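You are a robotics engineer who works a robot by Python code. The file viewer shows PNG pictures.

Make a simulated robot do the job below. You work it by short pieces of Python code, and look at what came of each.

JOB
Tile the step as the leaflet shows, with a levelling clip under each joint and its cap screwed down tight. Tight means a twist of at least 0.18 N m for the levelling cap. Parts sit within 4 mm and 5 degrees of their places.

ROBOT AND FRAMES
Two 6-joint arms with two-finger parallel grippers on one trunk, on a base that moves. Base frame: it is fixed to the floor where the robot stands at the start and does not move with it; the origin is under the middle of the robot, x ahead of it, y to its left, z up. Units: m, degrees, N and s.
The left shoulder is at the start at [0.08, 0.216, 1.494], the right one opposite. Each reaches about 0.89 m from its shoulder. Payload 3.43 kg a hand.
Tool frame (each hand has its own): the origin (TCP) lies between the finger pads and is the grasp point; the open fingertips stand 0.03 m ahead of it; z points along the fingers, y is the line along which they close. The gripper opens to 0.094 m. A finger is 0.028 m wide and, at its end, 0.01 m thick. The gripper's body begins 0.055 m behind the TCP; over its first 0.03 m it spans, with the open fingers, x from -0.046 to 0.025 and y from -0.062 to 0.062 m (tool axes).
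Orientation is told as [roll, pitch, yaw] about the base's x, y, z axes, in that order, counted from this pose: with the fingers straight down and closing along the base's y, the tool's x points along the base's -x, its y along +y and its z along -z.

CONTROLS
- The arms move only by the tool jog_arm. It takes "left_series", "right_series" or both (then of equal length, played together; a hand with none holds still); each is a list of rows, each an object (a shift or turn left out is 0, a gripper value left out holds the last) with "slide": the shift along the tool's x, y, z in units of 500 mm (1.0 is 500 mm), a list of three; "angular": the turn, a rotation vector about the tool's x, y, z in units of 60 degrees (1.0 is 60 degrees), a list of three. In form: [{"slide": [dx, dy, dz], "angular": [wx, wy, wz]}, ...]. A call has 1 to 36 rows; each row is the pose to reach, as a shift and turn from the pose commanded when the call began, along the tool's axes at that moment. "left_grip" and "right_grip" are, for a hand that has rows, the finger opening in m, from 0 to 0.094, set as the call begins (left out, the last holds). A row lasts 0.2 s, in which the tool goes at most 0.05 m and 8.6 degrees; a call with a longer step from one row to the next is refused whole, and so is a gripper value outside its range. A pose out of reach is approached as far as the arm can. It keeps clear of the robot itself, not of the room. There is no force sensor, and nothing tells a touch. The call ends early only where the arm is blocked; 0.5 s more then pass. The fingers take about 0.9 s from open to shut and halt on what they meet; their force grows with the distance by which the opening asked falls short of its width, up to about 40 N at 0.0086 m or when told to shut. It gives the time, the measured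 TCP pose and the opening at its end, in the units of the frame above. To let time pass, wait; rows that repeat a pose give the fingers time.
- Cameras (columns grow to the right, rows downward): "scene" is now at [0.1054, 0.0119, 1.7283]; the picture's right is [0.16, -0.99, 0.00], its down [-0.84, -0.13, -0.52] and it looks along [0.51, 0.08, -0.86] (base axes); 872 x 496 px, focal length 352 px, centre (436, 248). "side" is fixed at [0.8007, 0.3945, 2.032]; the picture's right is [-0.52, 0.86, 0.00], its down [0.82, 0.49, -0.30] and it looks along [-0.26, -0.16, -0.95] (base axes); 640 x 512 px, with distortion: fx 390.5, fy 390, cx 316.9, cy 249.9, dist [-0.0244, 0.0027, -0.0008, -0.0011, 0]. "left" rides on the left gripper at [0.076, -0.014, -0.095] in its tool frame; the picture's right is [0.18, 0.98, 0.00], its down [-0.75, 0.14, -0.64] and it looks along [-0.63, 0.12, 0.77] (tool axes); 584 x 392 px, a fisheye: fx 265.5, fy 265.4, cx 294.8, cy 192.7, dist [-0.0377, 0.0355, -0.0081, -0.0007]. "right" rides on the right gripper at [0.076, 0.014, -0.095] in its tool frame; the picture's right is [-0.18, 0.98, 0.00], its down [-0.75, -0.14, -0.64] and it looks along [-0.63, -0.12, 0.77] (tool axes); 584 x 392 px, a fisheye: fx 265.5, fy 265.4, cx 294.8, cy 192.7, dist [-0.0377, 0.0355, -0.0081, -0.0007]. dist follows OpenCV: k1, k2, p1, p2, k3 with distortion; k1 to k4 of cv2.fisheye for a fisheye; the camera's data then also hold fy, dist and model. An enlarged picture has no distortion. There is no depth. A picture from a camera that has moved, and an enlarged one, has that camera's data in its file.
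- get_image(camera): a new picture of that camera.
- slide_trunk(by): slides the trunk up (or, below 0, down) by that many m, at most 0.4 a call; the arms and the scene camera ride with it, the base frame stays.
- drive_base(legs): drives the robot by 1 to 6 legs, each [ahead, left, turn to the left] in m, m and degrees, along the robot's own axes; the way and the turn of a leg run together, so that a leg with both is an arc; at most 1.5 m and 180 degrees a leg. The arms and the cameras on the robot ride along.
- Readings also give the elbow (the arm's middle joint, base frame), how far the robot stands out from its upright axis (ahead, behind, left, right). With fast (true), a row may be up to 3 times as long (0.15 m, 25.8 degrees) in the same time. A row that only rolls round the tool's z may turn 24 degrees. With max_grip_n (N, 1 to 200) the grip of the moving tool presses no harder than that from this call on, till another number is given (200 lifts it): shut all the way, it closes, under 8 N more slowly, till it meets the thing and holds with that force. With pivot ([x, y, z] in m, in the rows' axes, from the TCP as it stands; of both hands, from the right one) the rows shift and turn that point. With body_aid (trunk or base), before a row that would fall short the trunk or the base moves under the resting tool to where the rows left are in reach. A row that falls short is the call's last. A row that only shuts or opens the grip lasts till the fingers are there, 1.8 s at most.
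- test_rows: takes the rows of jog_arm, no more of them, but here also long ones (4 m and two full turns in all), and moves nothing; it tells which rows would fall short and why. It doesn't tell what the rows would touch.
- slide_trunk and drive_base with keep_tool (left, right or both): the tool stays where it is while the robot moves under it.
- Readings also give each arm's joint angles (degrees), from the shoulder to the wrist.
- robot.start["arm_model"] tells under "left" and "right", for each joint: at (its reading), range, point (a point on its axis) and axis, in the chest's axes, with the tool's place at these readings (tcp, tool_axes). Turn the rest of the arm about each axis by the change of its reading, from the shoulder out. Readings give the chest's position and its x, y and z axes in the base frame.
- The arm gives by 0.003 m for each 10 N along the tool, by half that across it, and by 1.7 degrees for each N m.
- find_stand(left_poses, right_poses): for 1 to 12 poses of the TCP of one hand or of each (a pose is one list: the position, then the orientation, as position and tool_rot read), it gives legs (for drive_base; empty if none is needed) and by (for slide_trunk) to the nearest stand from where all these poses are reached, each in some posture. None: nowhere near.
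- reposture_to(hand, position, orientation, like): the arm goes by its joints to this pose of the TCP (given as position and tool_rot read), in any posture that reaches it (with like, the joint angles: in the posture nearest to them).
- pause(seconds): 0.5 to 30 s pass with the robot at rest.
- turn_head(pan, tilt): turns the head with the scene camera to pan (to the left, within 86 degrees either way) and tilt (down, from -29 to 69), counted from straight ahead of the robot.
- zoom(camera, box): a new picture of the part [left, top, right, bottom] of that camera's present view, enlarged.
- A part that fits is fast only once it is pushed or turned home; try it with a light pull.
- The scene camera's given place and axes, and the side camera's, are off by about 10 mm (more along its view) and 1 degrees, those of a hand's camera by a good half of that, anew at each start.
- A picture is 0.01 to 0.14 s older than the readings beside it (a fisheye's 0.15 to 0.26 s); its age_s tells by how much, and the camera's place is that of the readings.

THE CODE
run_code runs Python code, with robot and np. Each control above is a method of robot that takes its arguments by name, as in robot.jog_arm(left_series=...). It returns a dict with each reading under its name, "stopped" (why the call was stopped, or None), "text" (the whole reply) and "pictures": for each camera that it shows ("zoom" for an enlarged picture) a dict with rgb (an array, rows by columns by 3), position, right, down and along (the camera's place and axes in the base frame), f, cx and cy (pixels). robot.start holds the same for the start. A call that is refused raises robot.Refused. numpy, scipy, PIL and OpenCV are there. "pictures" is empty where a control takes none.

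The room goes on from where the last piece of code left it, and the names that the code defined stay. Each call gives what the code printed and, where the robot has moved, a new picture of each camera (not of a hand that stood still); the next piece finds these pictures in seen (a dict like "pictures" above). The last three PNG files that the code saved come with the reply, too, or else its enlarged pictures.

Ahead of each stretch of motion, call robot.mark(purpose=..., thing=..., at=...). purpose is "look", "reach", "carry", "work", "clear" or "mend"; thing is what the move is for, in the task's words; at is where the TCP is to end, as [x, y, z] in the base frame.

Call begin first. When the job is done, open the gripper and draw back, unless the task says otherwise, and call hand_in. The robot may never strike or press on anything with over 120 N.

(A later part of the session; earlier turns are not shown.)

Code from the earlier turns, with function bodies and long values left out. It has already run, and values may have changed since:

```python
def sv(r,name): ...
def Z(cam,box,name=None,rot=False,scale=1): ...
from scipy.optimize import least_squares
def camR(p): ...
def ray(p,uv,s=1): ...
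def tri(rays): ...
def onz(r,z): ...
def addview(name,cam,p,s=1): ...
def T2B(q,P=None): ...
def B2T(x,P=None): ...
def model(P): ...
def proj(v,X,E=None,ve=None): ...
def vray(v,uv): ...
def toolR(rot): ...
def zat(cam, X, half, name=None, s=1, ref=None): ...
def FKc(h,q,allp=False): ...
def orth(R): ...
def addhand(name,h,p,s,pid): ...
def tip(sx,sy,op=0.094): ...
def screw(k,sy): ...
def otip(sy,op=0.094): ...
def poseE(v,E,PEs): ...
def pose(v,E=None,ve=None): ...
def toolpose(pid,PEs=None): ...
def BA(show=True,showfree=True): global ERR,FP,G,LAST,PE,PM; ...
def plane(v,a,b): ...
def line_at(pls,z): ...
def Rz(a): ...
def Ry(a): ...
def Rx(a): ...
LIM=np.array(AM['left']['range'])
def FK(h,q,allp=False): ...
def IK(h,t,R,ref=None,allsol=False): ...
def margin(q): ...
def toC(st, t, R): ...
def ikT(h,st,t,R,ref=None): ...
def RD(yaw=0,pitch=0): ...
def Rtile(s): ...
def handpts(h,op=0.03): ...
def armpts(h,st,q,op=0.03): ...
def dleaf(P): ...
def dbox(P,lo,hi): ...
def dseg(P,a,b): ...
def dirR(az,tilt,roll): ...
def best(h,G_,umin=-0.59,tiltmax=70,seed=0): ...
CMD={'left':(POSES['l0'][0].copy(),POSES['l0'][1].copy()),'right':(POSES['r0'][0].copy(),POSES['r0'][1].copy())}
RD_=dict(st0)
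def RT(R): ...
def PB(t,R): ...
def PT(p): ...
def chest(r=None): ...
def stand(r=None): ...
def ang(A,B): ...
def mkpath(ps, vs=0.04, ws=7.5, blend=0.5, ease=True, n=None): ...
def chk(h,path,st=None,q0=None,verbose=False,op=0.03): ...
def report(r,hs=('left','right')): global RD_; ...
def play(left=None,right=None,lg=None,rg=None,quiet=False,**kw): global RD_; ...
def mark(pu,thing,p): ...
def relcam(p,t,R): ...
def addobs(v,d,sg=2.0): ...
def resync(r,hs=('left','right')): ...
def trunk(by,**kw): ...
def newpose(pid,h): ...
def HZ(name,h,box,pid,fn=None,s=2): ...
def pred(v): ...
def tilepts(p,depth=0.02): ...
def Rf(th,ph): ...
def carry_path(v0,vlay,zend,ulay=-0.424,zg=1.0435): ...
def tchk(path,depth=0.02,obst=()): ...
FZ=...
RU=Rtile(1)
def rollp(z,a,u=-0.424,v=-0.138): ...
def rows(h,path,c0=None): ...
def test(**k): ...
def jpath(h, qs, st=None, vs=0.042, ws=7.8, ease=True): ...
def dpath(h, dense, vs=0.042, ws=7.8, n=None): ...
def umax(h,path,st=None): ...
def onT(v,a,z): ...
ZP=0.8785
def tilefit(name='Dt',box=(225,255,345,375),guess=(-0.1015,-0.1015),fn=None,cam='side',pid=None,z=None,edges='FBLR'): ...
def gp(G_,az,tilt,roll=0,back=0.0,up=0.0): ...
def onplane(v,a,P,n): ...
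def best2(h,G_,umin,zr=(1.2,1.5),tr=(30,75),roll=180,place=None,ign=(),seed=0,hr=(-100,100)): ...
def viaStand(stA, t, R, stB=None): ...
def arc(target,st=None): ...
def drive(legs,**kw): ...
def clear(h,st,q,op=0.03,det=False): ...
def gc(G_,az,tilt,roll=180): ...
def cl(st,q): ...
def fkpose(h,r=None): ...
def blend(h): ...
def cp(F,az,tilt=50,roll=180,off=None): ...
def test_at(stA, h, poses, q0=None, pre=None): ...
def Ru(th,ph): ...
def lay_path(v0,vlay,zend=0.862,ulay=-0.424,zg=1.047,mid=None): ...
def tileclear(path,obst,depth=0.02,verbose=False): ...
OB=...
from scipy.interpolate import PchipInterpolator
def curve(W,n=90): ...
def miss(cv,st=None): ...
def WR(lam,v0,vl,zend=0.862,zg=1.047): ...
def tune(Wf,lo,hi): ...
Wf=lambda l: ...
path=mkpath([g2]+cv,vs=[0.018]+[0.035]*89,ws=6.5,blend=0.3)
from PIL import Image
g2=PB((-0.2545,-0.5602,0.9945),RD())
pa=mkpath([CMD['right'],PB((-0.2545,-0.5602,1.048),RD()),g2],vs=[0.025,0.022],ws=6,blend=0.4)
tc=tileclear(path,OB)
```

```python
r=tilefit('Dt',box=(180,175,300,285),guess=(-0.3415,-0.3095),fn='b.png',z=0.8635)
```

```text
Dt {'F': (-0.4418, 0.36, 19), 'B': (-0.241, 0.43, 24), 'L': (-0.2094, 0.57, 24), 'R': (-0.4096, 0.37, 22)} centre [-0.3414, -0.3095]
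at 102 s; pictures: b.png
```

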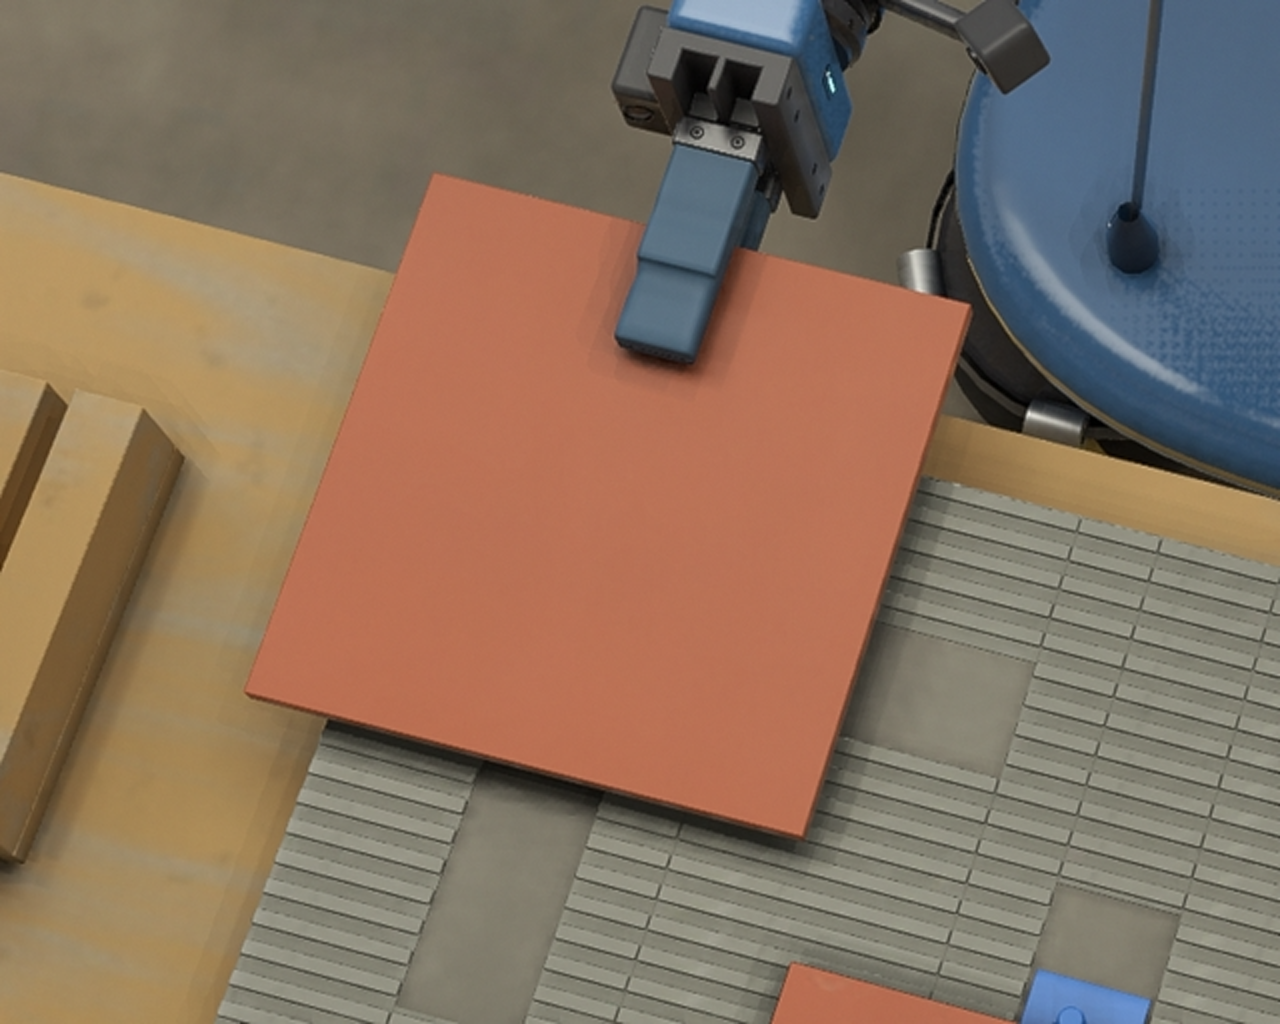

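```python
def wpath(h,W,n=60,st=None):
    # W rows: u,v,z,q5,q6,q7 ; the three arm joints are solved for the TCP place. Returns base poses and joints
    st=st or stand(); W=np.array(W,float)
    d=np.maximum(np.linalg.norm(np.diff(W[:,:3],axis=0),axis=1)/0.04,np.abs(np.diff(W[:,3:],axis=0)).max(1)/7)
    k=np.concatenate([[0],np.cumsum(d)]); f=PchipInterpolator(k,W); x=np.array(RD_[h+'_joint angles'])[[0,1,3]]; out=[]; Q=[]
    for w in f(np.linspace(0,k[-1],n)):
        tc,Rc=toC(st,w[:3],np.eye(3))
        x=least_squares(lambda x:(FK(h,[x[0],x[1],0,x[2],*w[3:]])[0]-tc)*1000,x).x
        q=np.array([x[0],x[1],0,x[2],*w[3:]]); Q.append(q); out.append(PB(w[:3],Rc.T@FK(h,q)[1]))
    return out,np.array(Q)
st=stand(); qn=np.array(RD_['right_joint angles'])
qa=ikT('right',st,np.array((-0.483,-0.3095,0.8487)),RU,qn); print(qa.round(1))
qc=ikT('right',st,np.array((-0.466,-0.3095,0.8785)),RD(),np.array([0,0,0,90,0,-70,0])); print(qc.round(1))
for u in np.linspace(-0.466,-0.215,6):
    q=ikT('right',st,np.array((u,-0.3095,0.8785)),RD(),qc); print(round(u,3),q.round(1),{k:round(float(v),3) for k,v in clear('right',st,q,0.094,True).items()})
mid=lambda a:qa[4:]*(1-a)+qc[4:]*a
wp,Q=wpath('right',[(-0.483,-0.3095,0.8487,*qa[4:]),(-0.492,-0.3095,0.866,*mid(0.3)),(-0.484,-0.3095,0.879,*mid(0.7)),(-0.466,-0.3095,0.8785,*qc[4:])])
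for p,q in list(zip(wp,Q))[::6]:
    t,R=PT(p); tips=np.array([t+R@np.array([x,y,0.03]) for x in(-0.014,0.014) for y in(-0.057,0.057)])
    print(t.round(3),q.round(0),'tip max u',tips[:,0].max().round(3),'min z',tips[:,2].min().round(3))
print(ang(wp[0][1],PB((0,0,0),RU)[1]),ang(wp[-1][1],PB((0,0,0),RD())[1]))
```

```text
[ -7.9 -28.1   0.   87.4   6.2  30.8  84.6]
[  -5.8   -1.7    0.   110.5   -0.  -108.8    1.1]
-0.466 [  -5.8   -1.7    0.   110.5   -0.  -108.8    1.1] {'leaf': 0.475, 'wall': 0.647, 'kerb': 0.256, 'strut': 0.593, 'k4': 0.711, 'rack': 0.208, 'elbow-bed': 0.174, 'k3': 0.58}
-0.416 [  -5.6    6.     0.   101.5   -0.  -107.5    1. ] {'leaf': 0.437, 'wall': 0.597, 'kerb': 0.246, 'strut': 0.556, 'k4': 0.669, 'rack': 0.189, 'elbow-bed': 0.158, 'k3': 0.533}
-0.366 [  -5.5   13.9    0.    91.2   -0.  -105.1    0.8] {'leaf': 0.401, 'wall': 0.547, 'kerb': 0.246, 'strut': 0.52, 'k4': 0.628, 'rack': 0.183, 'elbow-bed': 0.147, 'k3': 0.487}
-0.315 [  -5.4   22.1    0.    79.2   -0.  -101.3    0.8] {'leaf': 0.369, 'wall': 0.496, 'kerb': 0.246, 'strut': 0.486, 'k4': 0.589, 'rack': 0.182, 'elbow-bed': 0.143, 'k3': 0.441}
-0.265 [ -5.4  31.3   0.   64.4  -0.  -95.6   0.7] {'leaf': 0.34, 'wall': 0.446, 'kerb': 0.229, 'strut': 0.455, 'k4': 0.551, 'rack': 0.182, 'elbow-bed': 0.15, 'k3': 0.397}
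-0.215 [ -5.3  43.2   0.   43.1  -0.  -86.3   0.6] {'leaf': 0.317, 'wall': 0.396, 'kerb': 0.181, 'strut': 0.427, 'k4': 0.515, 'rack': 0.182, 'elbow-bed': 0.166, 'k3': 0.354}
[-0.483 -0.31   0.849] [ -8. -28.   0.  87.   6.  31.  85.] tip max u -0.453 min z 0.792
[-0.488 -0.309  0.855] [ -7. -32.   0.  97.   6.  17.  76.] tip max u -0.45 min z 0.793
[-0.491 -0.31   0.861] [ -6. -34.   0. 105.   5.   2.  68.] tip max u -0.446 min z 0.797
[-0.492 -0.31   0.866] [ -5. -34.   0. 111.   4. -12.  59.] tip max u -0.441 min z 0.802
[-0.491 -0.309  0.871] [ -5. -34.   0. 117.   4. -26.  51.] tip max u -0.437 min z 0.808
[-0.489 -0.31   0.875] [ -5. -31.   0. 121.   3. -40.  42.] tip max u -0.435 min z 0.817
[-0.487 -0.309  0.878] [ -5. -28.   0. 123.   2. -54.  34.] tip max u -0.434 min z 0.825
[-0.484 -0.309  0.879] [ -5. -23.   0. 123.   2. -69.  25.] tip max u -0.437 min z 0.833
[-0.479 -0.309  0.879] [ -5. -17.   0. 122.   1. -83.  17.] tip max u -0.441 min z 0.839
[-0.472 -0.31   0.879] [ -5.  -9.   0. 117.   1. -97.   8.] tip max u -0.446 min z 0.845
5.96409558561242e-14 1.666768155517598e-12
at 102 s; pictures: none, as the robot has not moved
```

```python
def handclear(path,box,op):
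    o=[]
    for p in path:
        t,R=PT(p); X=np.array([t+R@np.array([x,s*(op/2+y),z]) for x in(-0.014,0,0.014) for s in(-1,1) for y in(0,0.012) for z in(0.03,0.015,0,-0.02)])
        o.append(dbox(X,*box).min())
    return np.array(o)
wp,Q=wpath('right',[(-0.483,-0.3095,0.8487,*qa[4:]),(-0.501,-0.3095,0.866,*mid(0.3)),(-0.499,-0.3095,0.880,*mid(0.7)),(-0.466,-0.3095,0.8785,*qc[4:])])
s2=PB((-0.421,-0.3095,0.8487),RU)
back=mkpath([s2]+wp,vs=[0.03]+[0.035]*59,ws=7.5,blend=0.3)
print(len(back),handclear(back,((-0.4385,-0.41,0.8445),(-0.24,-0.21,0.853)),0.094).round(3), handclear(back,((-0.423,-0.9,0.7),(0,0,0.80)),0.094).round(3))
dn=mkpath([CMD['right'],s2],vs=0.008,ws=5)
test(right=dn+back)
play(right=dn,quiet=True); mark('clear','tile',wp[0]); play(right=[s2],rg=0.03)
tilefit('Dt',box=(180,175,300,285),guess=(-0.3385,-0.3095),fn='b.png')
```

```text
21 [0.043 0.043 0.045 0.045 0.045 0.044 0.042 0.039 0.036 0.034 0.033 0.032 0.031 0.028 0.025 0.021 0.017 0.015 0.013 0.013 0.013] [0.    0.005 0.031 0.041 0.05  0.058 0.064 0.069 0.072 0.075 0.078 0.08  0.082 0.081 0.078 0.074 0.069 0.064 0.06  0.057 0.057]
right hand would fall short: row 11 (row 11: the arm can't take that pose from this posture; short by 0.002 m and 3.0 degrees; another posture of the arm reaches the last pose; with body_aid the robot looks for a place from which the rows are in reach)
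right cmdT [-0.421  -0.3095  0.8487] read-cmd [ 1.2 -0.6  0. ] rot [-0.1   0.1   0.24] fk-cmd [ 0.4 -1.3 -0.6] [-0.06  0.13  0.23] open 0.0303 q [-6.0, -19.6, 0.0, 82.6, 2.4, 26.9, 87.8]
t 103.8 stand [-0.8669 -0.0944 -4.6805  1.3792]
Dt {'F': (-0.4377, 0.2, 20), 'B': (-0.2382, 0.35, 24), 'L': (-0.2101, 0.22, 24), 'R': (-0.4105, 0.05, 20)} centre [-0.3379, -0.3103]
at 104 s; pictures: scene, right, side, b.png
```

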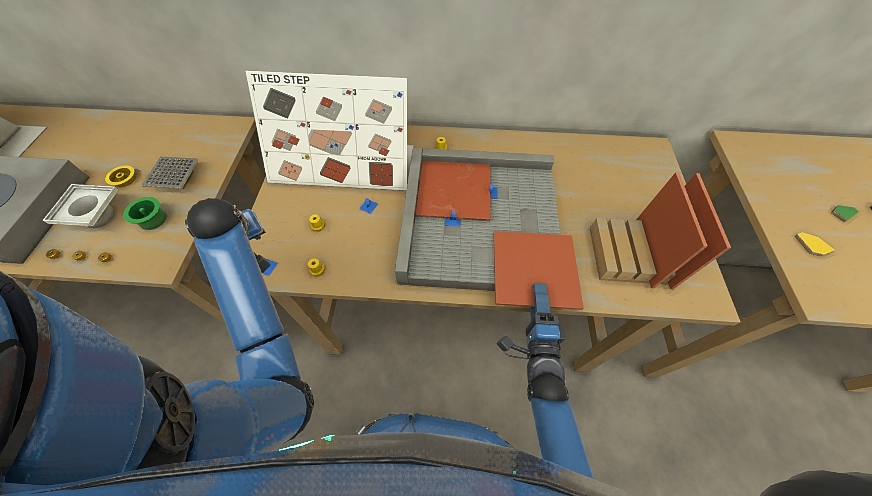

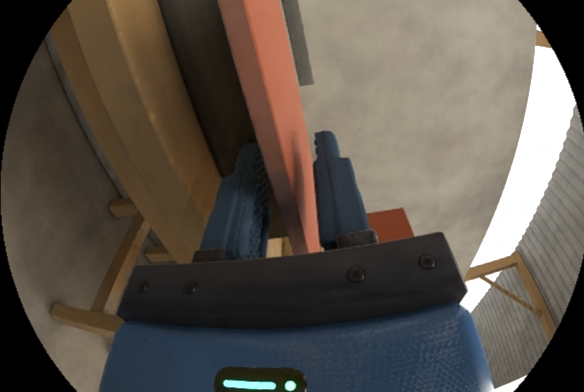

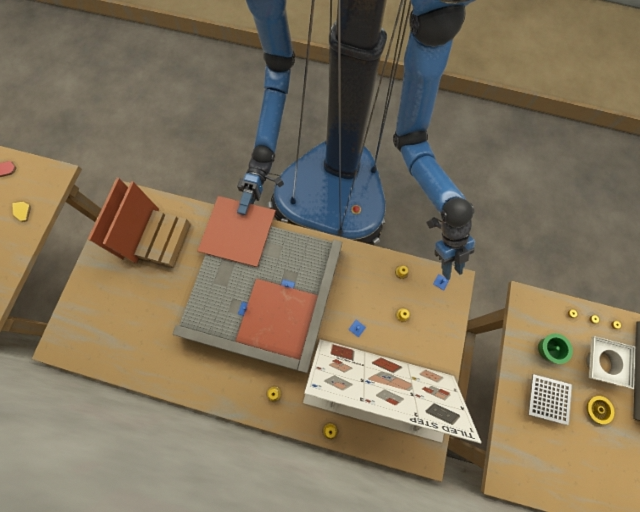

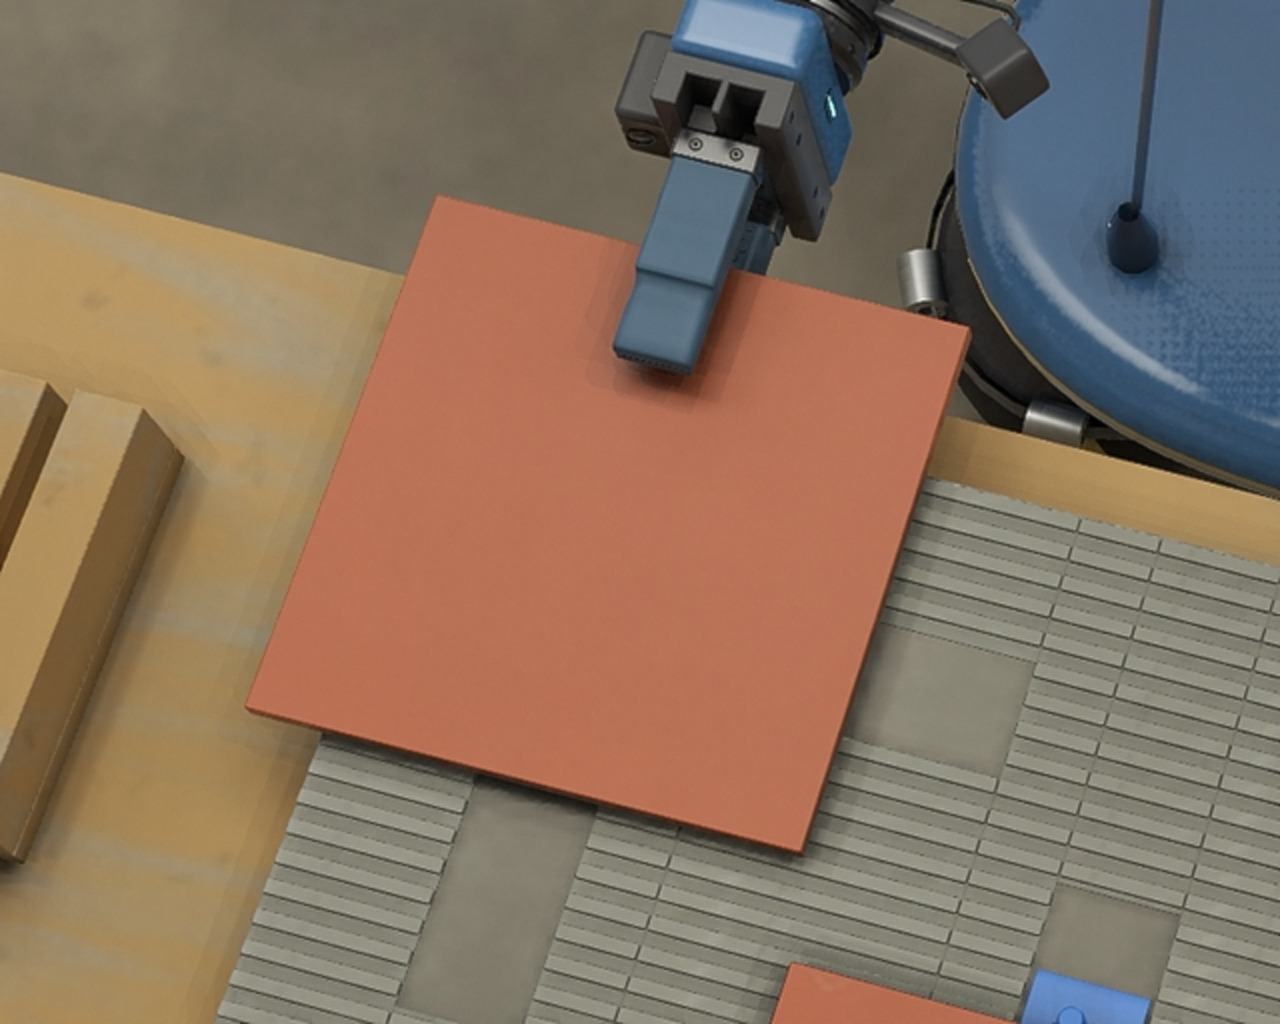

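```python
print(LIM.tolist())
def tq(**k): return robot.test_rows(**{h+'_series':rows(h,p) for h,p in k.items()})['text']
for p,q in list(zip(wp,Q))[::6]: print(q.round(0))
print(tq(right=back))
for p in back: print(PT(p)[0].round(3), ikT('right',stand(),*PT(p),ref=qa).round(0))
```

```text
[[-107.0, 107.0], [-66.0, 124.0], [0.0, 0.0], [2.0, 147.0], [-164.0, 164.0], [-115.0, 115.0], [-172.0, 172.0]]
[ -8. -28.   0.  87.   6.  31.  85.]
[ -7. -32.   0.  97.   6.  17.  76.]
[ -6. -35.   0. 106.   5.   2.  68.]
[ -5. -36.   0. 112.   4. -12.  59.]
[ -5. -35.   0. 118.   4. -26.  51.]
[ -5. -33.   0. 122.   3. -40.  42.]
[ -5. -30.   0. 124.   2. -54.  34.]
[ -5. -25.   0. 125.   2. -69.  25.]
[ -5. -19.   0. 124.   1. -83.  17.]
[ -5. -10.   0. 118.   1. -97.   8.]
right hand would fall short: row 7 (row 7: the arm can't take that pose from this posture; short by 0.002 m and 3.0 degrees; another posture of the arm reaches the last pose; with body_aid the robot looks for a place from which the rows are in reach)
[-0.431 -0.31   0.849] [ -7. -21.   0.  84.   5.  28.  86.]
[-0.458 -0.31   0.849] [ -7. -25.   0.  86.   5.  29.  85.]
[-0.483 -0.31   0.849] [ -8. -28.   0.  88.   6.  29.  84.]
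[-0.489 -0.31   0.853] [ -7. -31.   0.  94.   5.  21.  79.]
[-0.494 -0.31   0.857] [ -7. -33.   0. 100.   5.  13.  75.]
[-0.498 -0.31   0.86 ] [ -6. -35.   0. 104.   3.   4.  71.]
[-0.5   -0.31   0.864] [ -6. -36.   0. 109.   7.  -4.  61.]
[-0.501 -0.31   0.866] [ -5. -36.   0. 113.   5. -13.  58.]
[-0.501 -0.31   0.869] [ -5. -35.   0. 116.   4. -21.  53.]
[-0.501 -0.309  0.872] [ -5. -35.   0. 119.   4. -30.  48.]
[-0.501 -0.309  0.875] [ -4. -33.   0. 121.   3. -38.  43.]
[-0.5   -0.309  0.877] [ -4. -32.   0. 123.   3. -47.  38.]
[-0.5   -0.31   0.879] [ -4. -29.   0. 124.   3. -55.  33.]
[-0.499 -0.31   0.88 ] [ -5. -27.   0. 125.   2. -63.  28.]
[-0.498 -0.31   0.88 ] [ -5. -24.   0. 125.   2. -71.  24.]
[-0.495 -0.31   0.88 ] [ -5. -21.   0. 124.   1. -79.  19.]
[-0.489 -0.31   0.88 ] [ -5. -16.   0. 122.   1. -87.  14.]
[-0.482 -0.31   0.88 ] [ -5. -12.   0. 120.   1. -94.  10.]
[-0.475 -0.309  0.879] [  -6.   -7.    0.  116.    0. -101.    6.]
[-0.468 -0.31   0.879] [  -6.   -3.    0.  112.    0. -107.    2.]
[-0.466 -0.309  0.878] [  -6.   -2.    0.  110.   -0. -109.    1.]
at 104 s; pictures: scene, side
```

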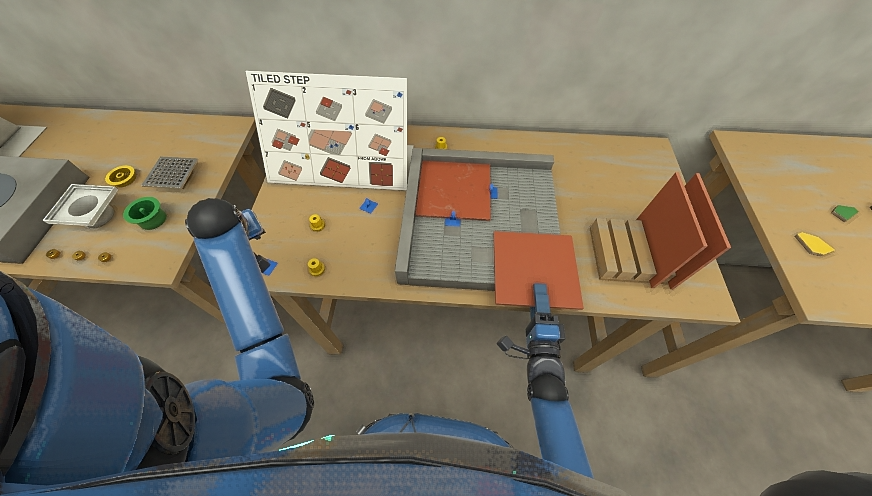

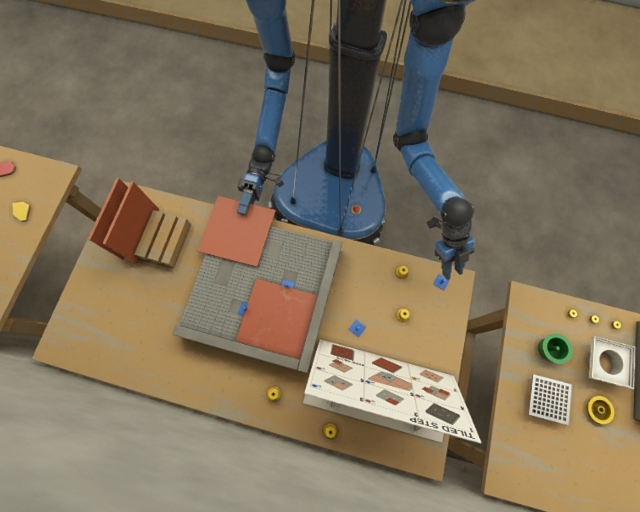

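```python
def variant(base,k,dy,sig=3.0):
    return [(t,Rz(dy*np.exp(-((i-k)/sig)**2))@R) for i,(t,R) in enumerate(base)]
for n in (20,21,22):
    b=mkpath([s2]+wp,vs=[0.03]+[0.035]*59,ws=7.5,blend=0.3,n=n)
    for dy in(-0.6,-0.3,0,0.3,0.6):
        try: print(n,dy,tq(right=variant(b,5.5,dy))[:110])
        except Exception as e: print(n,dy,str(e)[:80])
```

```text
20 -0.6 every row is in reach
20 -0.3 every row is in reach
20 0 every row is in reach
20 0.3 right hand would fall short: row 7, 8, 9, 10, 11, 12, 13, 14, 15 (row 7: the arm can't take that pose from thi
20 0.6 right hand would fall short: row 7, 8, 9, 10, 11, 12, 13, 14, 15, 16, 17, 18, 19, 20 (row 7: the arm can't tak
21 -0.6 every row is in reach
21 -0.3 every row is in reach
21 0 right hand would fall short: row 7 (row 7: the arm can't take that pose from this posture; short by 0.002 m an
21 0.3 right hand would fall short: row 7, 8, 9, 10, 11, 12, 13 (row 7: the arm can't take that pose from this postur
21 0.6 right hand would fall short: row 7, 8, 9, 10, 11, 12, 13, 14, 15, 16, 17, 18, 19, 20, 21 (row 7: the arm can't
22 -0.6 every row is in reach
22 -0.3 every row is in reach
22 0 every row is in reach
22 0.3 right hand would fall short: row 8, 9, 10, 11, 12, 13, 14, 15, 16, 17, 18, 19, 20, 21, 22 (row 8: the arm can'
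22 0.6 right hand would fall short: row 8, 9, 10, 11, 12, 13, 14, 15, 16, 17, 18, 19, 20, 21, 22 (row 8: the arm can'
at 104 s; pictures: scene, side
```

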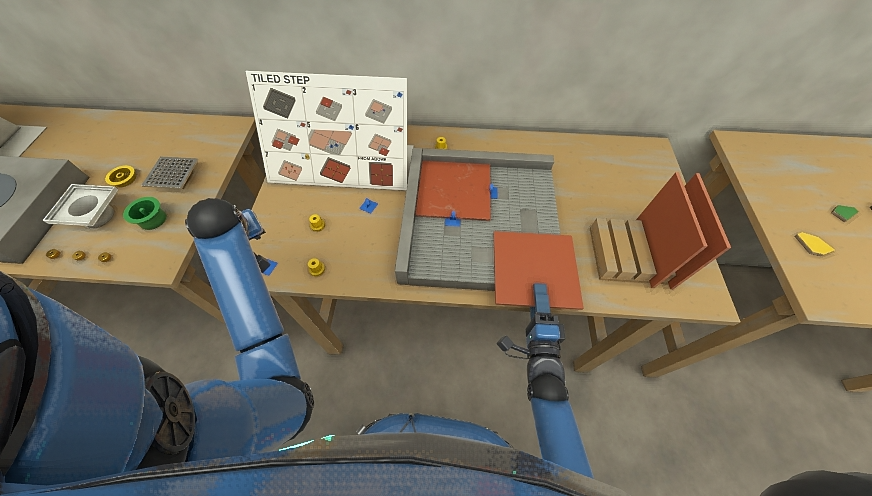

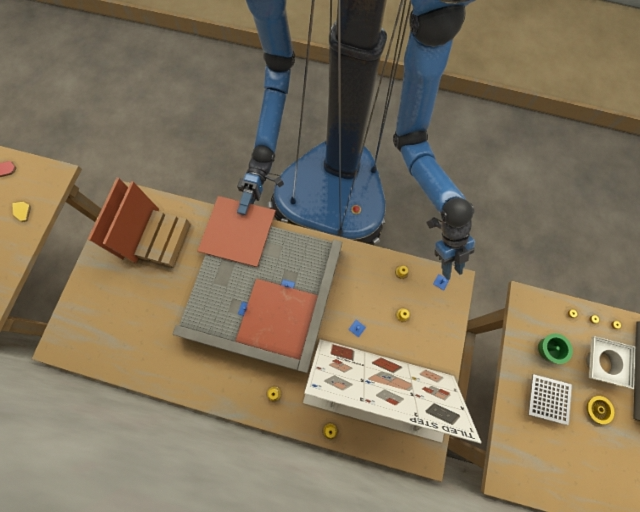

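```python
b=variant(mkpath([s2]+wp,vs=[0.03]+[0.035]*59,ws=7.5,blend=0.3,n=21),5.5,-0.5)
push=mkpath([b[-1],PB((-0.45,-0.3095,ZP),RD()),PB((-0.40,-0.3095,ZP),RD()),PB((-0.232,-0.3025,ZP),RD())],vs=[0.012,0.018,0.02],ws=5,blend=0.5)
print(len(push))
if test(right=b):
    mark('clear','tile',b[2]); play(right=b[:3],quiet=True)
    mark('reach','tile',b[-1]); r=play(right=b[3:],rg=0.094)
    if not r.get('stopped') and test(right=push):
        mark('work','tile',push[-1]); play(right=push)
        tilefit('Dt',box=(165,235,285,355),guess=(-0.118,-0.3055),fn='b.png')
```

```text
15
every row is in reach
right cmdT [-0.466  -0.3095  0.8785] read-cmd [ 0.9 -1.   1. ] rot [ 0.2  -0.1   0.14] fk-cmd [-0.1 -1.3  0.7] [ 0.19 -0.    0.08] open 0.0938 q [-5.4, -1.6, 0.0, 110.5, 0.2, -108.9, 0.7]
t 109.2 stand [-0.8673 -0.0943 -4.6805  1.3792]
every row is in reach
right cmdT [-0.232  -0.3025  0.8785] read-cmd [ 1.4 -0.3 -1.5] rot [0.2  0.2  0.04] fk-cmd [ 0.3 -1.3 -1.4] [0.2  0.1  0.12] open 0.0938 q [-5.8, 39.0, 0.0, 50.6, 0.2, -89.7, 1.0]
t 112.6 stand [-0.8672 -0.0944 -4.6793  1.3792]
Dt {'F': (-0.2168, 0.11, 18), 'B': (-0.017, 0.17, 23), 'L': (-0.2053, 0.08, 24), 'R': (-0.4059, 0.04, 6)} centre [-0.1169, -0.3056]
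at 113 s; pictures: scene, right, side, b.png
```

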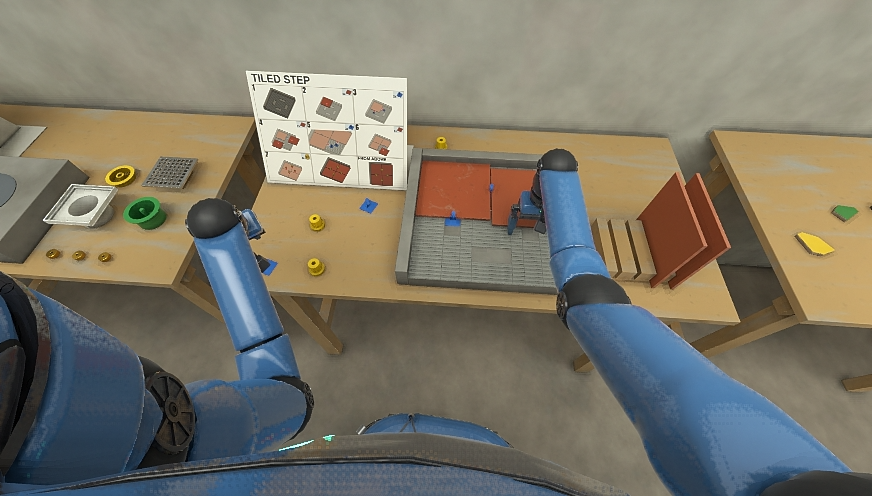

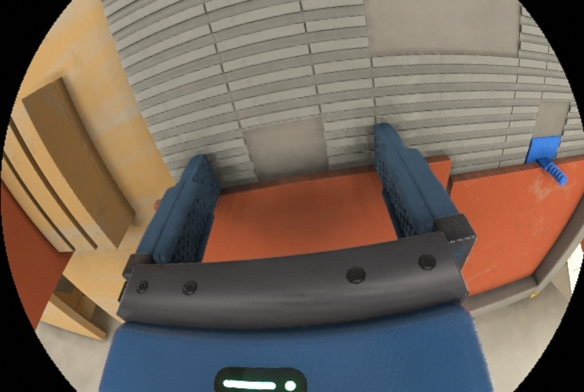

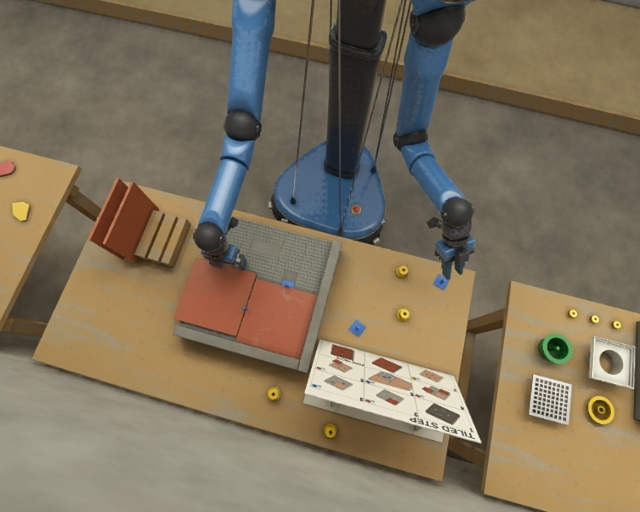

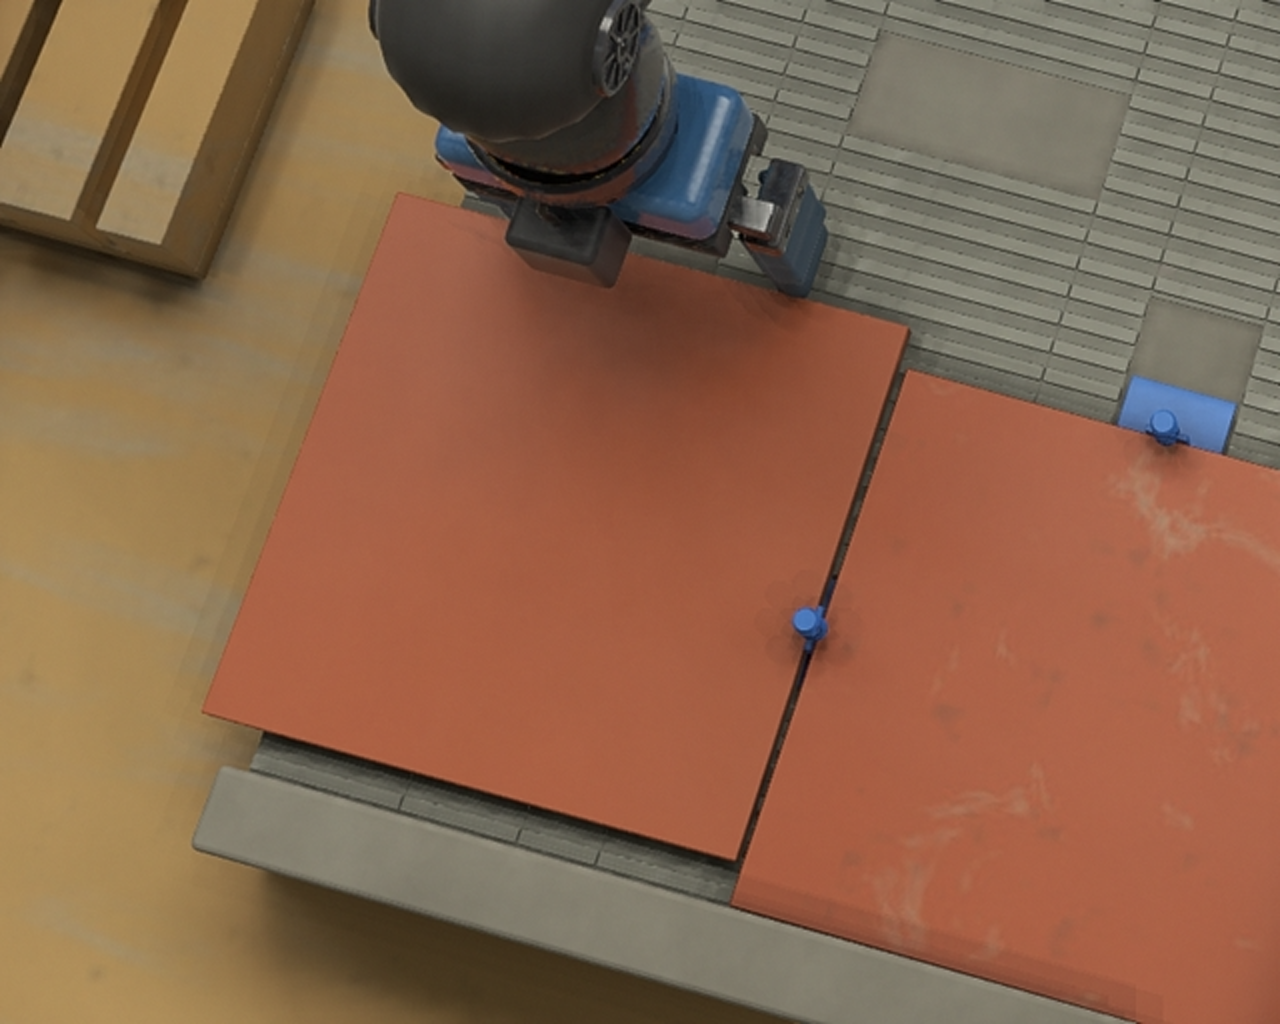

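```python
e=PB((-0.2166,-0.3011,ZP),RD())
mark('work','tile',e); play(right=mkpath([CMD['right'],e],vs=0.008))
tilefit('Dt',box=(165,235,285,355),guess=(-0.1015,-0.3045),fn='b.png'); tilefit('Dt1')
```

```text
right cmdT [-0.2166 -0.3011  0.8785] read-cmd [ 1.1 -1.1  0.2] rot [ 0.1   0.2  -0.06] fk-cmd [-0.1 -0.7  0. ] [ 0.1   0.1  -0.09] open 0.0938 q [-6.0, 43.1, 0.0, 43.3, 0.1, -86.5, 1.4]
t 113.7 stand [-0.8673 -0.0943 -4.6793  1.3792]
Dt {'F': (-0.2021, -0.01, 16), 'B': (-0.0027, 0.01, 24), 'L': (-0.2047, -0.08, 24), 'R': (-0.4053, -0.19, 6)} centre [-0.1024, -0.305]
Dt1 {'F': (-0.2013, -0.27, 24), 'B': (-0.0023, -0.22, 24), 'L': (-0.003, -0.21, 24), 'R': (-0.2015, -0.3, 24)} centre [-0.1018, -0.1023]
at 114 s; pictures: scene, right, side, b.png
```

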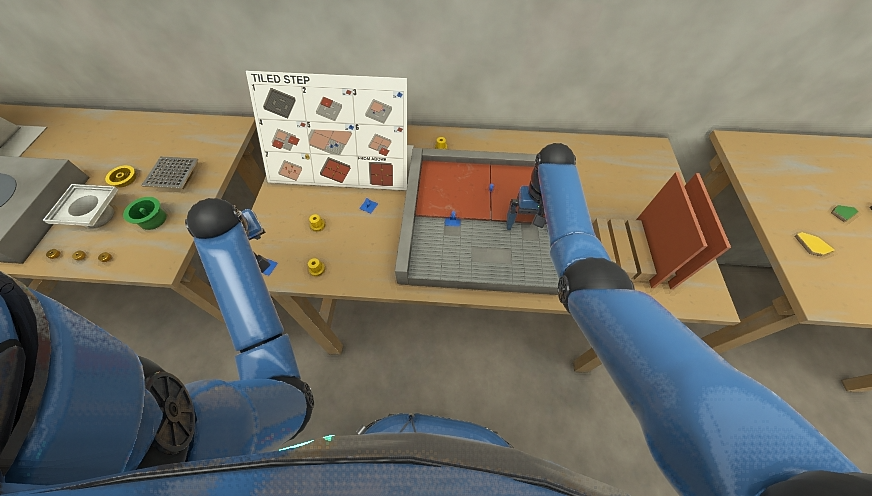

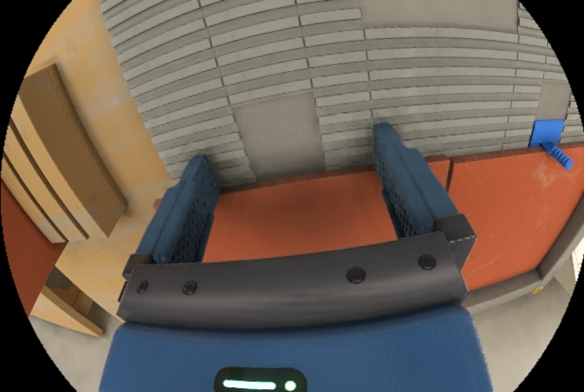

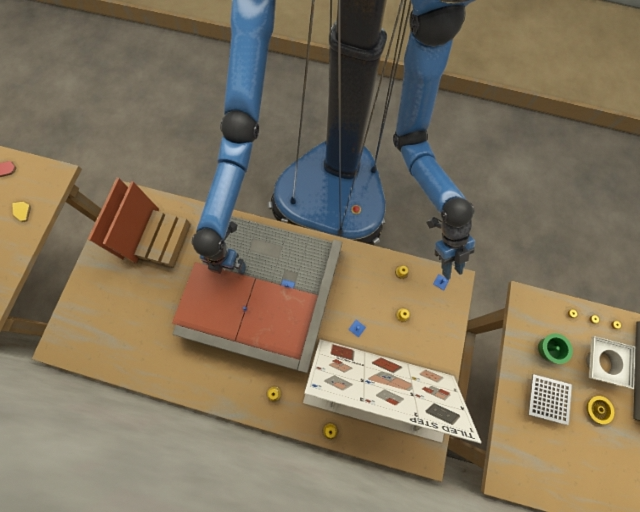

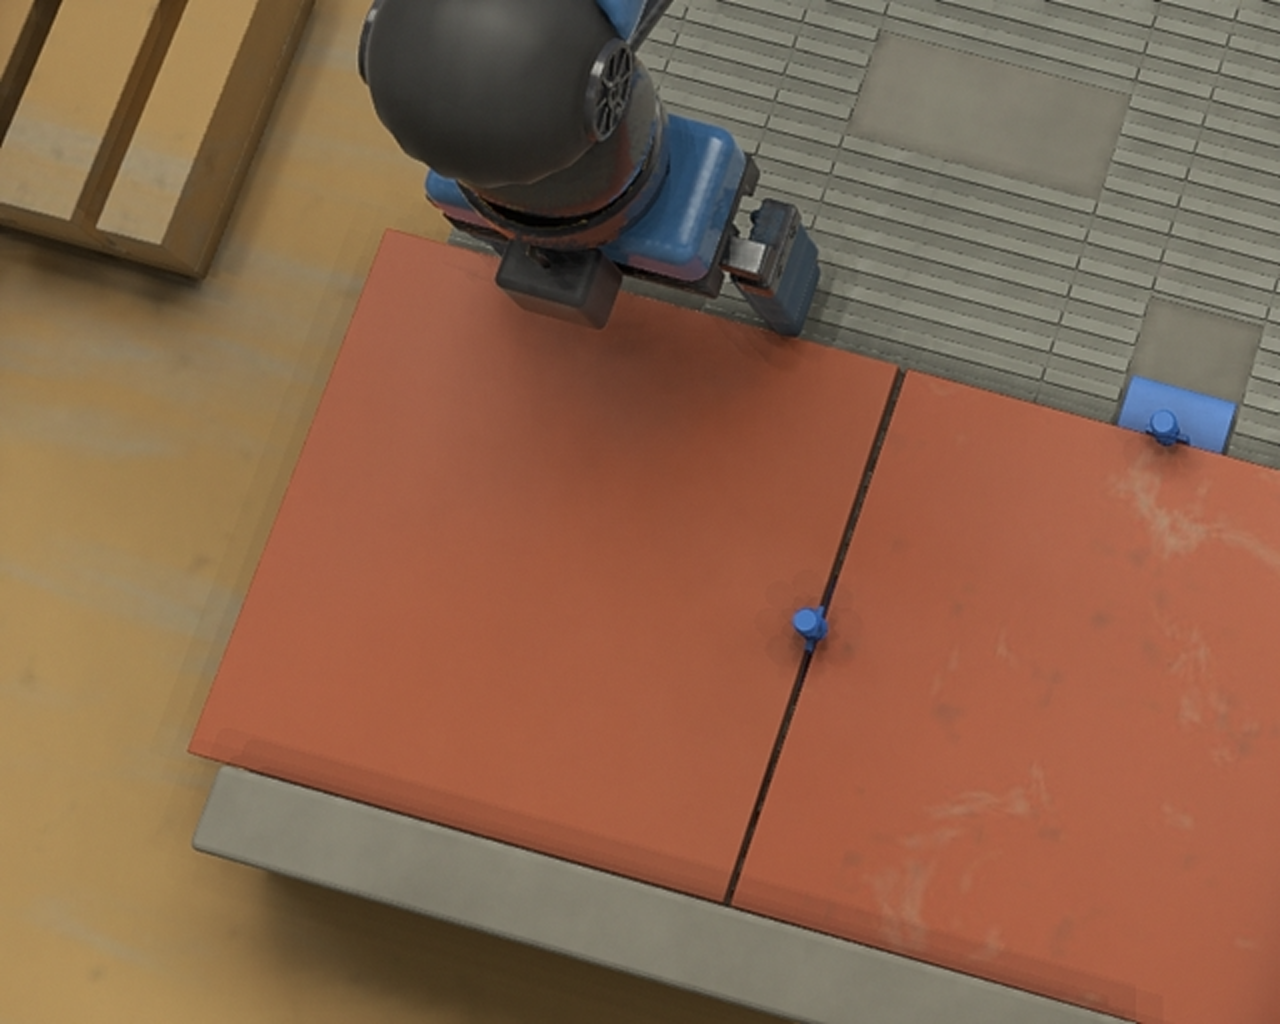

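```python
g3=PB((-0.2545,-0.6063,0.9945),RD())
re3=mkpath([CMD['right'],PB((-0.226,-0.303,0.895),RD()),PB((-0.245,-0.40,1.0),RD()),PB((-0.2545,-0.52,1.058),RD(0,2)),PB((-0.2545,-0.6063,1.058),RD(0,1)),PB((-0.2545,-0.6063,1.04),RD()),g3],vs=[0.015,0.042,0.042,0.035,0.02,0.02],ws=6,blend=0.5)
RACKV=-0.6063
q3=chk('right',re3,verbose=True); print(tq(right=re3))
W3=[(-0.2545,-0.6063,1.047,0,0),(-0.250,-0.52,1.049,22,6),(-0.275,-0.38,1.045,62,24),(-0.345,-0.24,1.015,86,50),(-0.405,-0.14,0.94,90,78),(-0.424,-0.106,0.886,90,90)]
cv=curve(W3); p3=mkpath([g3]+[PB(*x) for x in cv],vs=[0.018]+[0.038]*89,ws=6.5,blend=0.3)
chk('right',p3,q0=q3,verbose=True)
OB={'t12':((-0.2025,-0.4055,0),(0,0,0.853)),'sL':((-0.208,-0.11,0),(-0.198,-0.093,0.876)),'sB':((-0.11,-0.208,0),(-0.093,-0.198,0.876)),'next':((-0.355,-0.657,0),(-0.154,-0.648,1.012))}
tc=tileclear(p3,OB); print({k:min(d[k] for d in tc[3:]) for k in tc[0]})
```

```text
[-0.219 -0.302  0.883] [ -6.  42.   0.  46.  -0. -88.   1.]
[-0.225 -0.306  0.895] [ -6.  40.   0.  52.  -0. -92.   1.]
[-0.231 -0.327  0.92 ] [ -4.  39.   0.  59.  -0. -98.  -1.]
[-0.236 -0.353  0.949] [  -1.   38.    0.   65.   -0. -103.   -4.]
[-0.241 -0.379  0.977] [   2.   39.    0.   70.   -0. -108.   -6.]
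[-0.245 -0.408  1.003] [   5.   39.    0.   73.    0. -112.   -9.]
[-0.248 -0.442  1.021] [   8.   41.    0.   74.    0. -114.  -13.]
[-0.251 -0.478  1.038] [  12.   42.    0.   74.    0. -115.  -16.]
[-0.254 -0.513  1.053] [  15.   44.    0.   73.    1. -115.  -20.]
[-0.255 -0.546  1.058] [  18.   47.    0.   69.    1. -114.  -23.]
[-0.254 -0.579  1.058] [  21.   50.    0.   64.    1. -112.  -25.]
[-0.255 -0.603  1.054] [  23.   52.    0.   58.    0. -109.  -28.]
[-0.255 -0.606  1.037] [  23.   52.    0.   55.    0. -107.  -28.]
[-0.255 -0.606  1.018] [  23.   51.    0.   53.   -0. -104.  -28.]
[-0.255 -0.606  1.001] [  23.   51.    0.   51.   -0. -101.  -28.]
[-0.255 -0.606  0.995] [  23.   51.    0.   50.   -0. -100.  -28.]
right rows 16 margin -0.3 max dq 7 {'leaf': 0.334, 'wall': 0.4, 'kerb': 0.187, 'strut': 0.425, 'k4': 0.526, 'rack': -0.008, 'elbow-bed': 0.17, 'k3': 0.368} end q [  23.   51.    0.   50.   -0. -100.  -28.]
every row is in reach
[-0.255 -0.606  1.   ] [  23.   51.    0.   50.   -0. -101.  -28.]
[-0.255 -0.606  1.017] [  23.   51.    0.   53.   -0. -104.  -28.]
[-0.255 -0.606  1.034] [  23.   52.    0.   55.   -0. -106.  -28.]
[-0.254 -0.599  1.047] [  23.   52.    0.   57.    0. -109.  -25.]
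[-0.252 -0.575  1.048] [  21.   50.    0.   60.    2. -111.  -17.]
[-0.251 -0.55   1.049] [  19.   49.    0.   63.    4. -113.   -9.]
[-0.25  -0.527  1.049] [  18.   47.    0.   67.    6. -114.   -0.]
[-0.25  -0.505  1.049] [  17.   45.    0.   71.    8. -115.    8.]
[-0.252 -0.485  1.049] [  16.   42.    0.   75.   10. -115.   16.]
[-0.255 -0.466  1.048] [  15.   40.    0.   79.   12. -115.   24.]
[-0.258 -0.447  1.048] [  13.   37.    0.   84.   14. -114.   32.]
[-0.263 -0.428  1.047] [  12.   34.    0.   89.   15. -113.   40.]
[-0.268 -0.408  1.046] [  11.   31.    0.   94.   16. -111.   48.]
[-0.274 -0.386  1.045] [   9.   27.    0.  100.   16. -108.   55.]
[-0.281 -0.362  1.044] [   6.   23.    0.  105.   15. -105.   62.]
[-0.291 -0.338  1.04 ] [   3.   18.    0.  110.   14. -100.   69.]
[-0.303 -0.315  1.036] [ -1.  13.   0. 115.  10. -95.  76.]
[-0.317 -0.29   1.03 ] [ -5.   8.   0. 120.   6. -88.  82.]
[-0.331 -0.264  1.023] [-11.   2.   0. 122.   0. -80.  90.]
[-0.346 -0.238  1.014] [-17.  -3.   0. 124.  -7. -70.  98.]
[-0.361 -0.212  1.002] [-24.  -8.   0. 123. -16. -60. 108.]
[-0.375 -0.189  0.986] [-31. -12.   0. 120. -29. -51. 121.]
[-0.388 -0.168  0.968] [-38. -14.   0. 114. -46. -45. 139.]
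[-0.401 -0.147  0.948] [-44. -14.   0. 107. -65. -42. 159.]
[-0.412 -0.128  0.924] [-49. -13.   0.  98. -84. -44. 179.]
[-0.421 -0.112  0.897] [ -53.  -10.    0.   86.  -99.  -49. -164.]
[-0.424 -0.106  0.886] [ -55.   -9.    0.   81. -104.  -52. -158.]
right rows 27 margin -7.2 max dq 343 {'leaf': 0.348, 'wall': 0.432, 'kerb': 0.093, 'strut': 0.459, 'k4': 0.59, 'rack': -0.008, 'elbow-bed': 0.202, 'k3': 0.476} end q [ -55.   -9.    0.   81. -104.  -52. -158.]
{'bed': 0.024, 'kerb': 0.01, 'rack': 0.014, 't12': 0.019, 'sL': 0.024, 'sB': 0.098, 'next': 0.042}
at 114 s; pictures: scene, side
```

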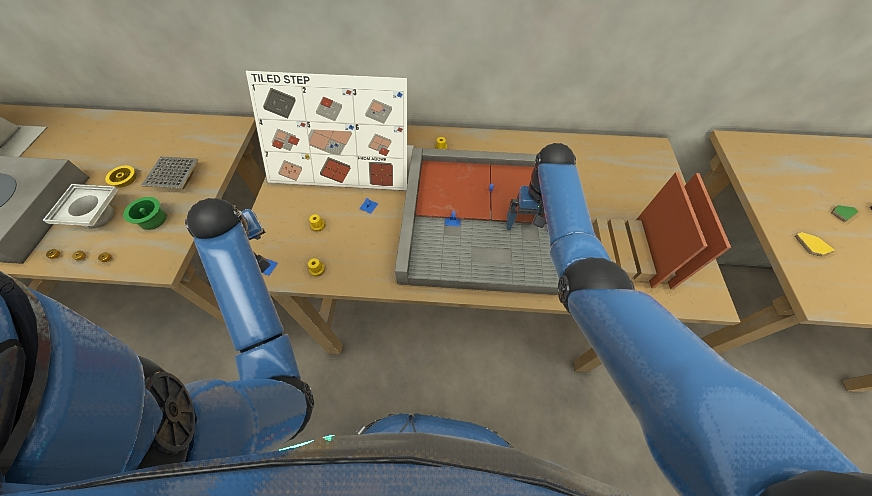

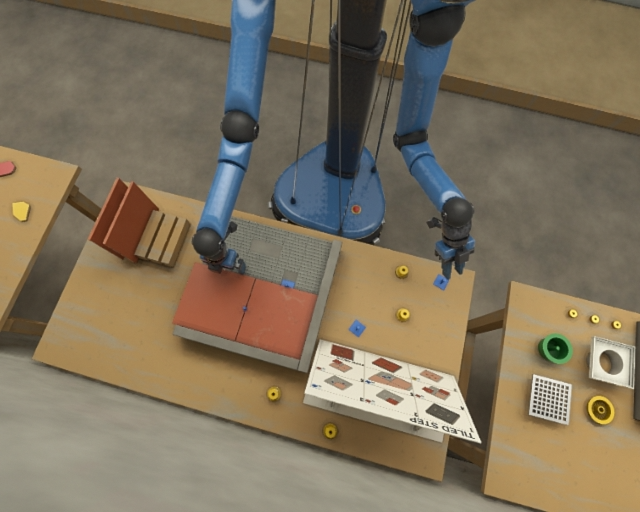

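```python
def W3f(lam):
    return [(-0.2545,-0.6063,1.047,0,0),(-0.246,-0.51,1.049,16,10),(-0.275,-0.38,1.042,48+lam*0.4,30),(-0.35,-0.28,1.0,66+lam*0.9,56),(-0.408,-0.195,0.93,76+lam,80),(-0.424,-0.135,0.895,86+lam*0.3,89),(-0.424,-0.106,0.886,90,90)]
lam3=tune(W3f,-16,16); print(lam3)
cv=curve(W3f(lam3)); p3=mkpath([g3]+[PB(*x) for x in cv],vs=[0.018]+[0.038]*89,ws=6.5,blend=0.3)
chk('right',p3,q0=q3,verbose=True)
tc=tileclear(p3,OB); print({k:min(d[k] for d in tc[3:]) for k in tc[0]})
```

```text
[  6.7   4.2   1.1  -2.9  -7.5 -12.8 -18.6 -25.1 -31.6]
-6.8258193425886144
[-0.255 -0.606  1.   ] [  23.   51.    0.   50.   -0. -101.  -28.]
[-0.255 -0.606  1.016] [  23.   51.    0.   53.   -0. -104.  -28.]
[-0.255 -0.606  1.034] [  23.   52.    0.   54.   -0. -106.  -28.]
[-0.253 -0.598  1.047] [  23.   52.    0.   56.    1. -109.  -26.]
[-0.249 -0.565  1.048] [  21.   51.    0.   60.    4. -111.  -17.]
[-0.247 -0.533  1.049] [  19.   49.    0.   63.    8. -113.   -9.]
[-0.246 -0.505  1.049] [  18.   46.    0.   68.   12. -114.   -1.]
[-0.248 -0.48   1.049] [  17.   44.    0.   72.   15. -115.    8.]
[-0.251 -0.457  1.048] [  16.   40.    0.   78.   19. -114.   16.]
[-0.257 -0.436  1.047] [  15.   37.    0.   83.   22. -113.   23.]
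[-0.263 -0.414  1.045] [  14.   33.    0.   89.   24. -112.   31.]
[-0.271 -0.392  1.043] [  13.   29.    0.   95.   26. -109.   38.]
[-0.28  -0.369  1.04 ] [  11.   24.    0.  101.   28. -105.   43.]
[-0.294 -0.347  1.034] [ 10.  18.   0. 107.  30. -99.  47.]
[-0.311 -0.327  1.025] [  9.  11.   0. 112.  32. -92.  50.]
[-0.328 -0.307  1.015] [  8.   4.   0. 116.  33. -83.  52.]
[-0.345 -0.286  1.004] [  5.  -2.   0. 119.  34. -73.  52.]
[-0.36  -0.266  0.991] [  2.  -9.   0. 119.  35. -61.  52.]
[-0.375 -0.247  0.975] [ -1. -14.   0. 118.  38. -48.  49.]
[-0.39  -0.227  0.957] [ -6. -19.   0. 115.  43. -33.  44.]
[-0.403 -0.206  0.938] [-13. -21.   0. 110.  51. -17.  38.]
[-0.413 -0.183  0.922] [-24. -21.   0. 104.  68.   0.  22.]
[-0.42  -0.163  0.909] [-34. -20.   0.  98.  65.  18.  28.]
[-0.424 -0.142  0.898] [-44. -16.   0.  91.  70.  34.  25.]
[-0.424 -0.116  0.889] [-52. -11.   0.  84.  74.  48.  23.]
[-0.424 -0.106  0.886] [-55.  -9.   0.  81.  76.  52.  22.]
right rows 26 margin 0.2 max dq 18 {'leaf': 0.348, 'wall': 0.429, 'kerb': 0.093, 'strut': 0.467, 'k4': 0.59, 'rack': -0.008, 'elbow-bed': 0.196, 'k3': 0.489} end q [-55.  -9.   0.  81.  76.  52.  22.]
{'bed': 0.027, 'kerb': 0.01, 'rack': 0.014, 't12': 0.021, 'sL': 0.033, 'sB': 0.09, 'next': 0.044}
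at 114 s; pictures: none, as the robot has not moved
```

```python
re3=mkpath([CMD['right'],PB((-0.228,-0.302,0.892),RD()),PB((-0.245,-0.40,1.0),RD(0,3)),PB((-0.2545,-0.52,1.058),RD(0,4)),PB((-0.2545,-0.6063,1.06),RD(0,1)),PB((-0.2545,-0.6063,1.04),RD()),g3],vs=[0.012,0.042,0.042,0.035,0.02,0.02],ws=6,blend=0.5)
for dl in(-0.6,0,0.6):
    pp=mkpath([g3]+[PB(*x) for x in curve(W3f(lam3+dl))],vs=[0.018]+[0.038]*89,ws=6.5,blend=0.3)
    print(dl,tq(right=[re3[7],re3[11],g3]+pp)[:200])
if test(right=re3):
    mark('reach','tile',g3); r=play(right=re3,rg=0.028)
```

```text
-0.6 every row is in reach
0 every row is in reach
0.6 every row is in reach
every row is in reach
right cmdT [-0.2545 -0.6063  0.9945] read-cmd [ 2.2 -0.  -1. ] rot [ 0.1  -0.1   0.04] fk-cmd [ 1.6 -1.1 -0.1] [ 0.08 -0.03  0.14] open 0.0277 q [23.2, 51.1, 0.0, 48.9, 0.1, -100.0, -28.0]
t 117.4 stand [-0.8666 -0.0943 -4.6805  1.3792]
at 117 s; pictures: scene, right, side
```

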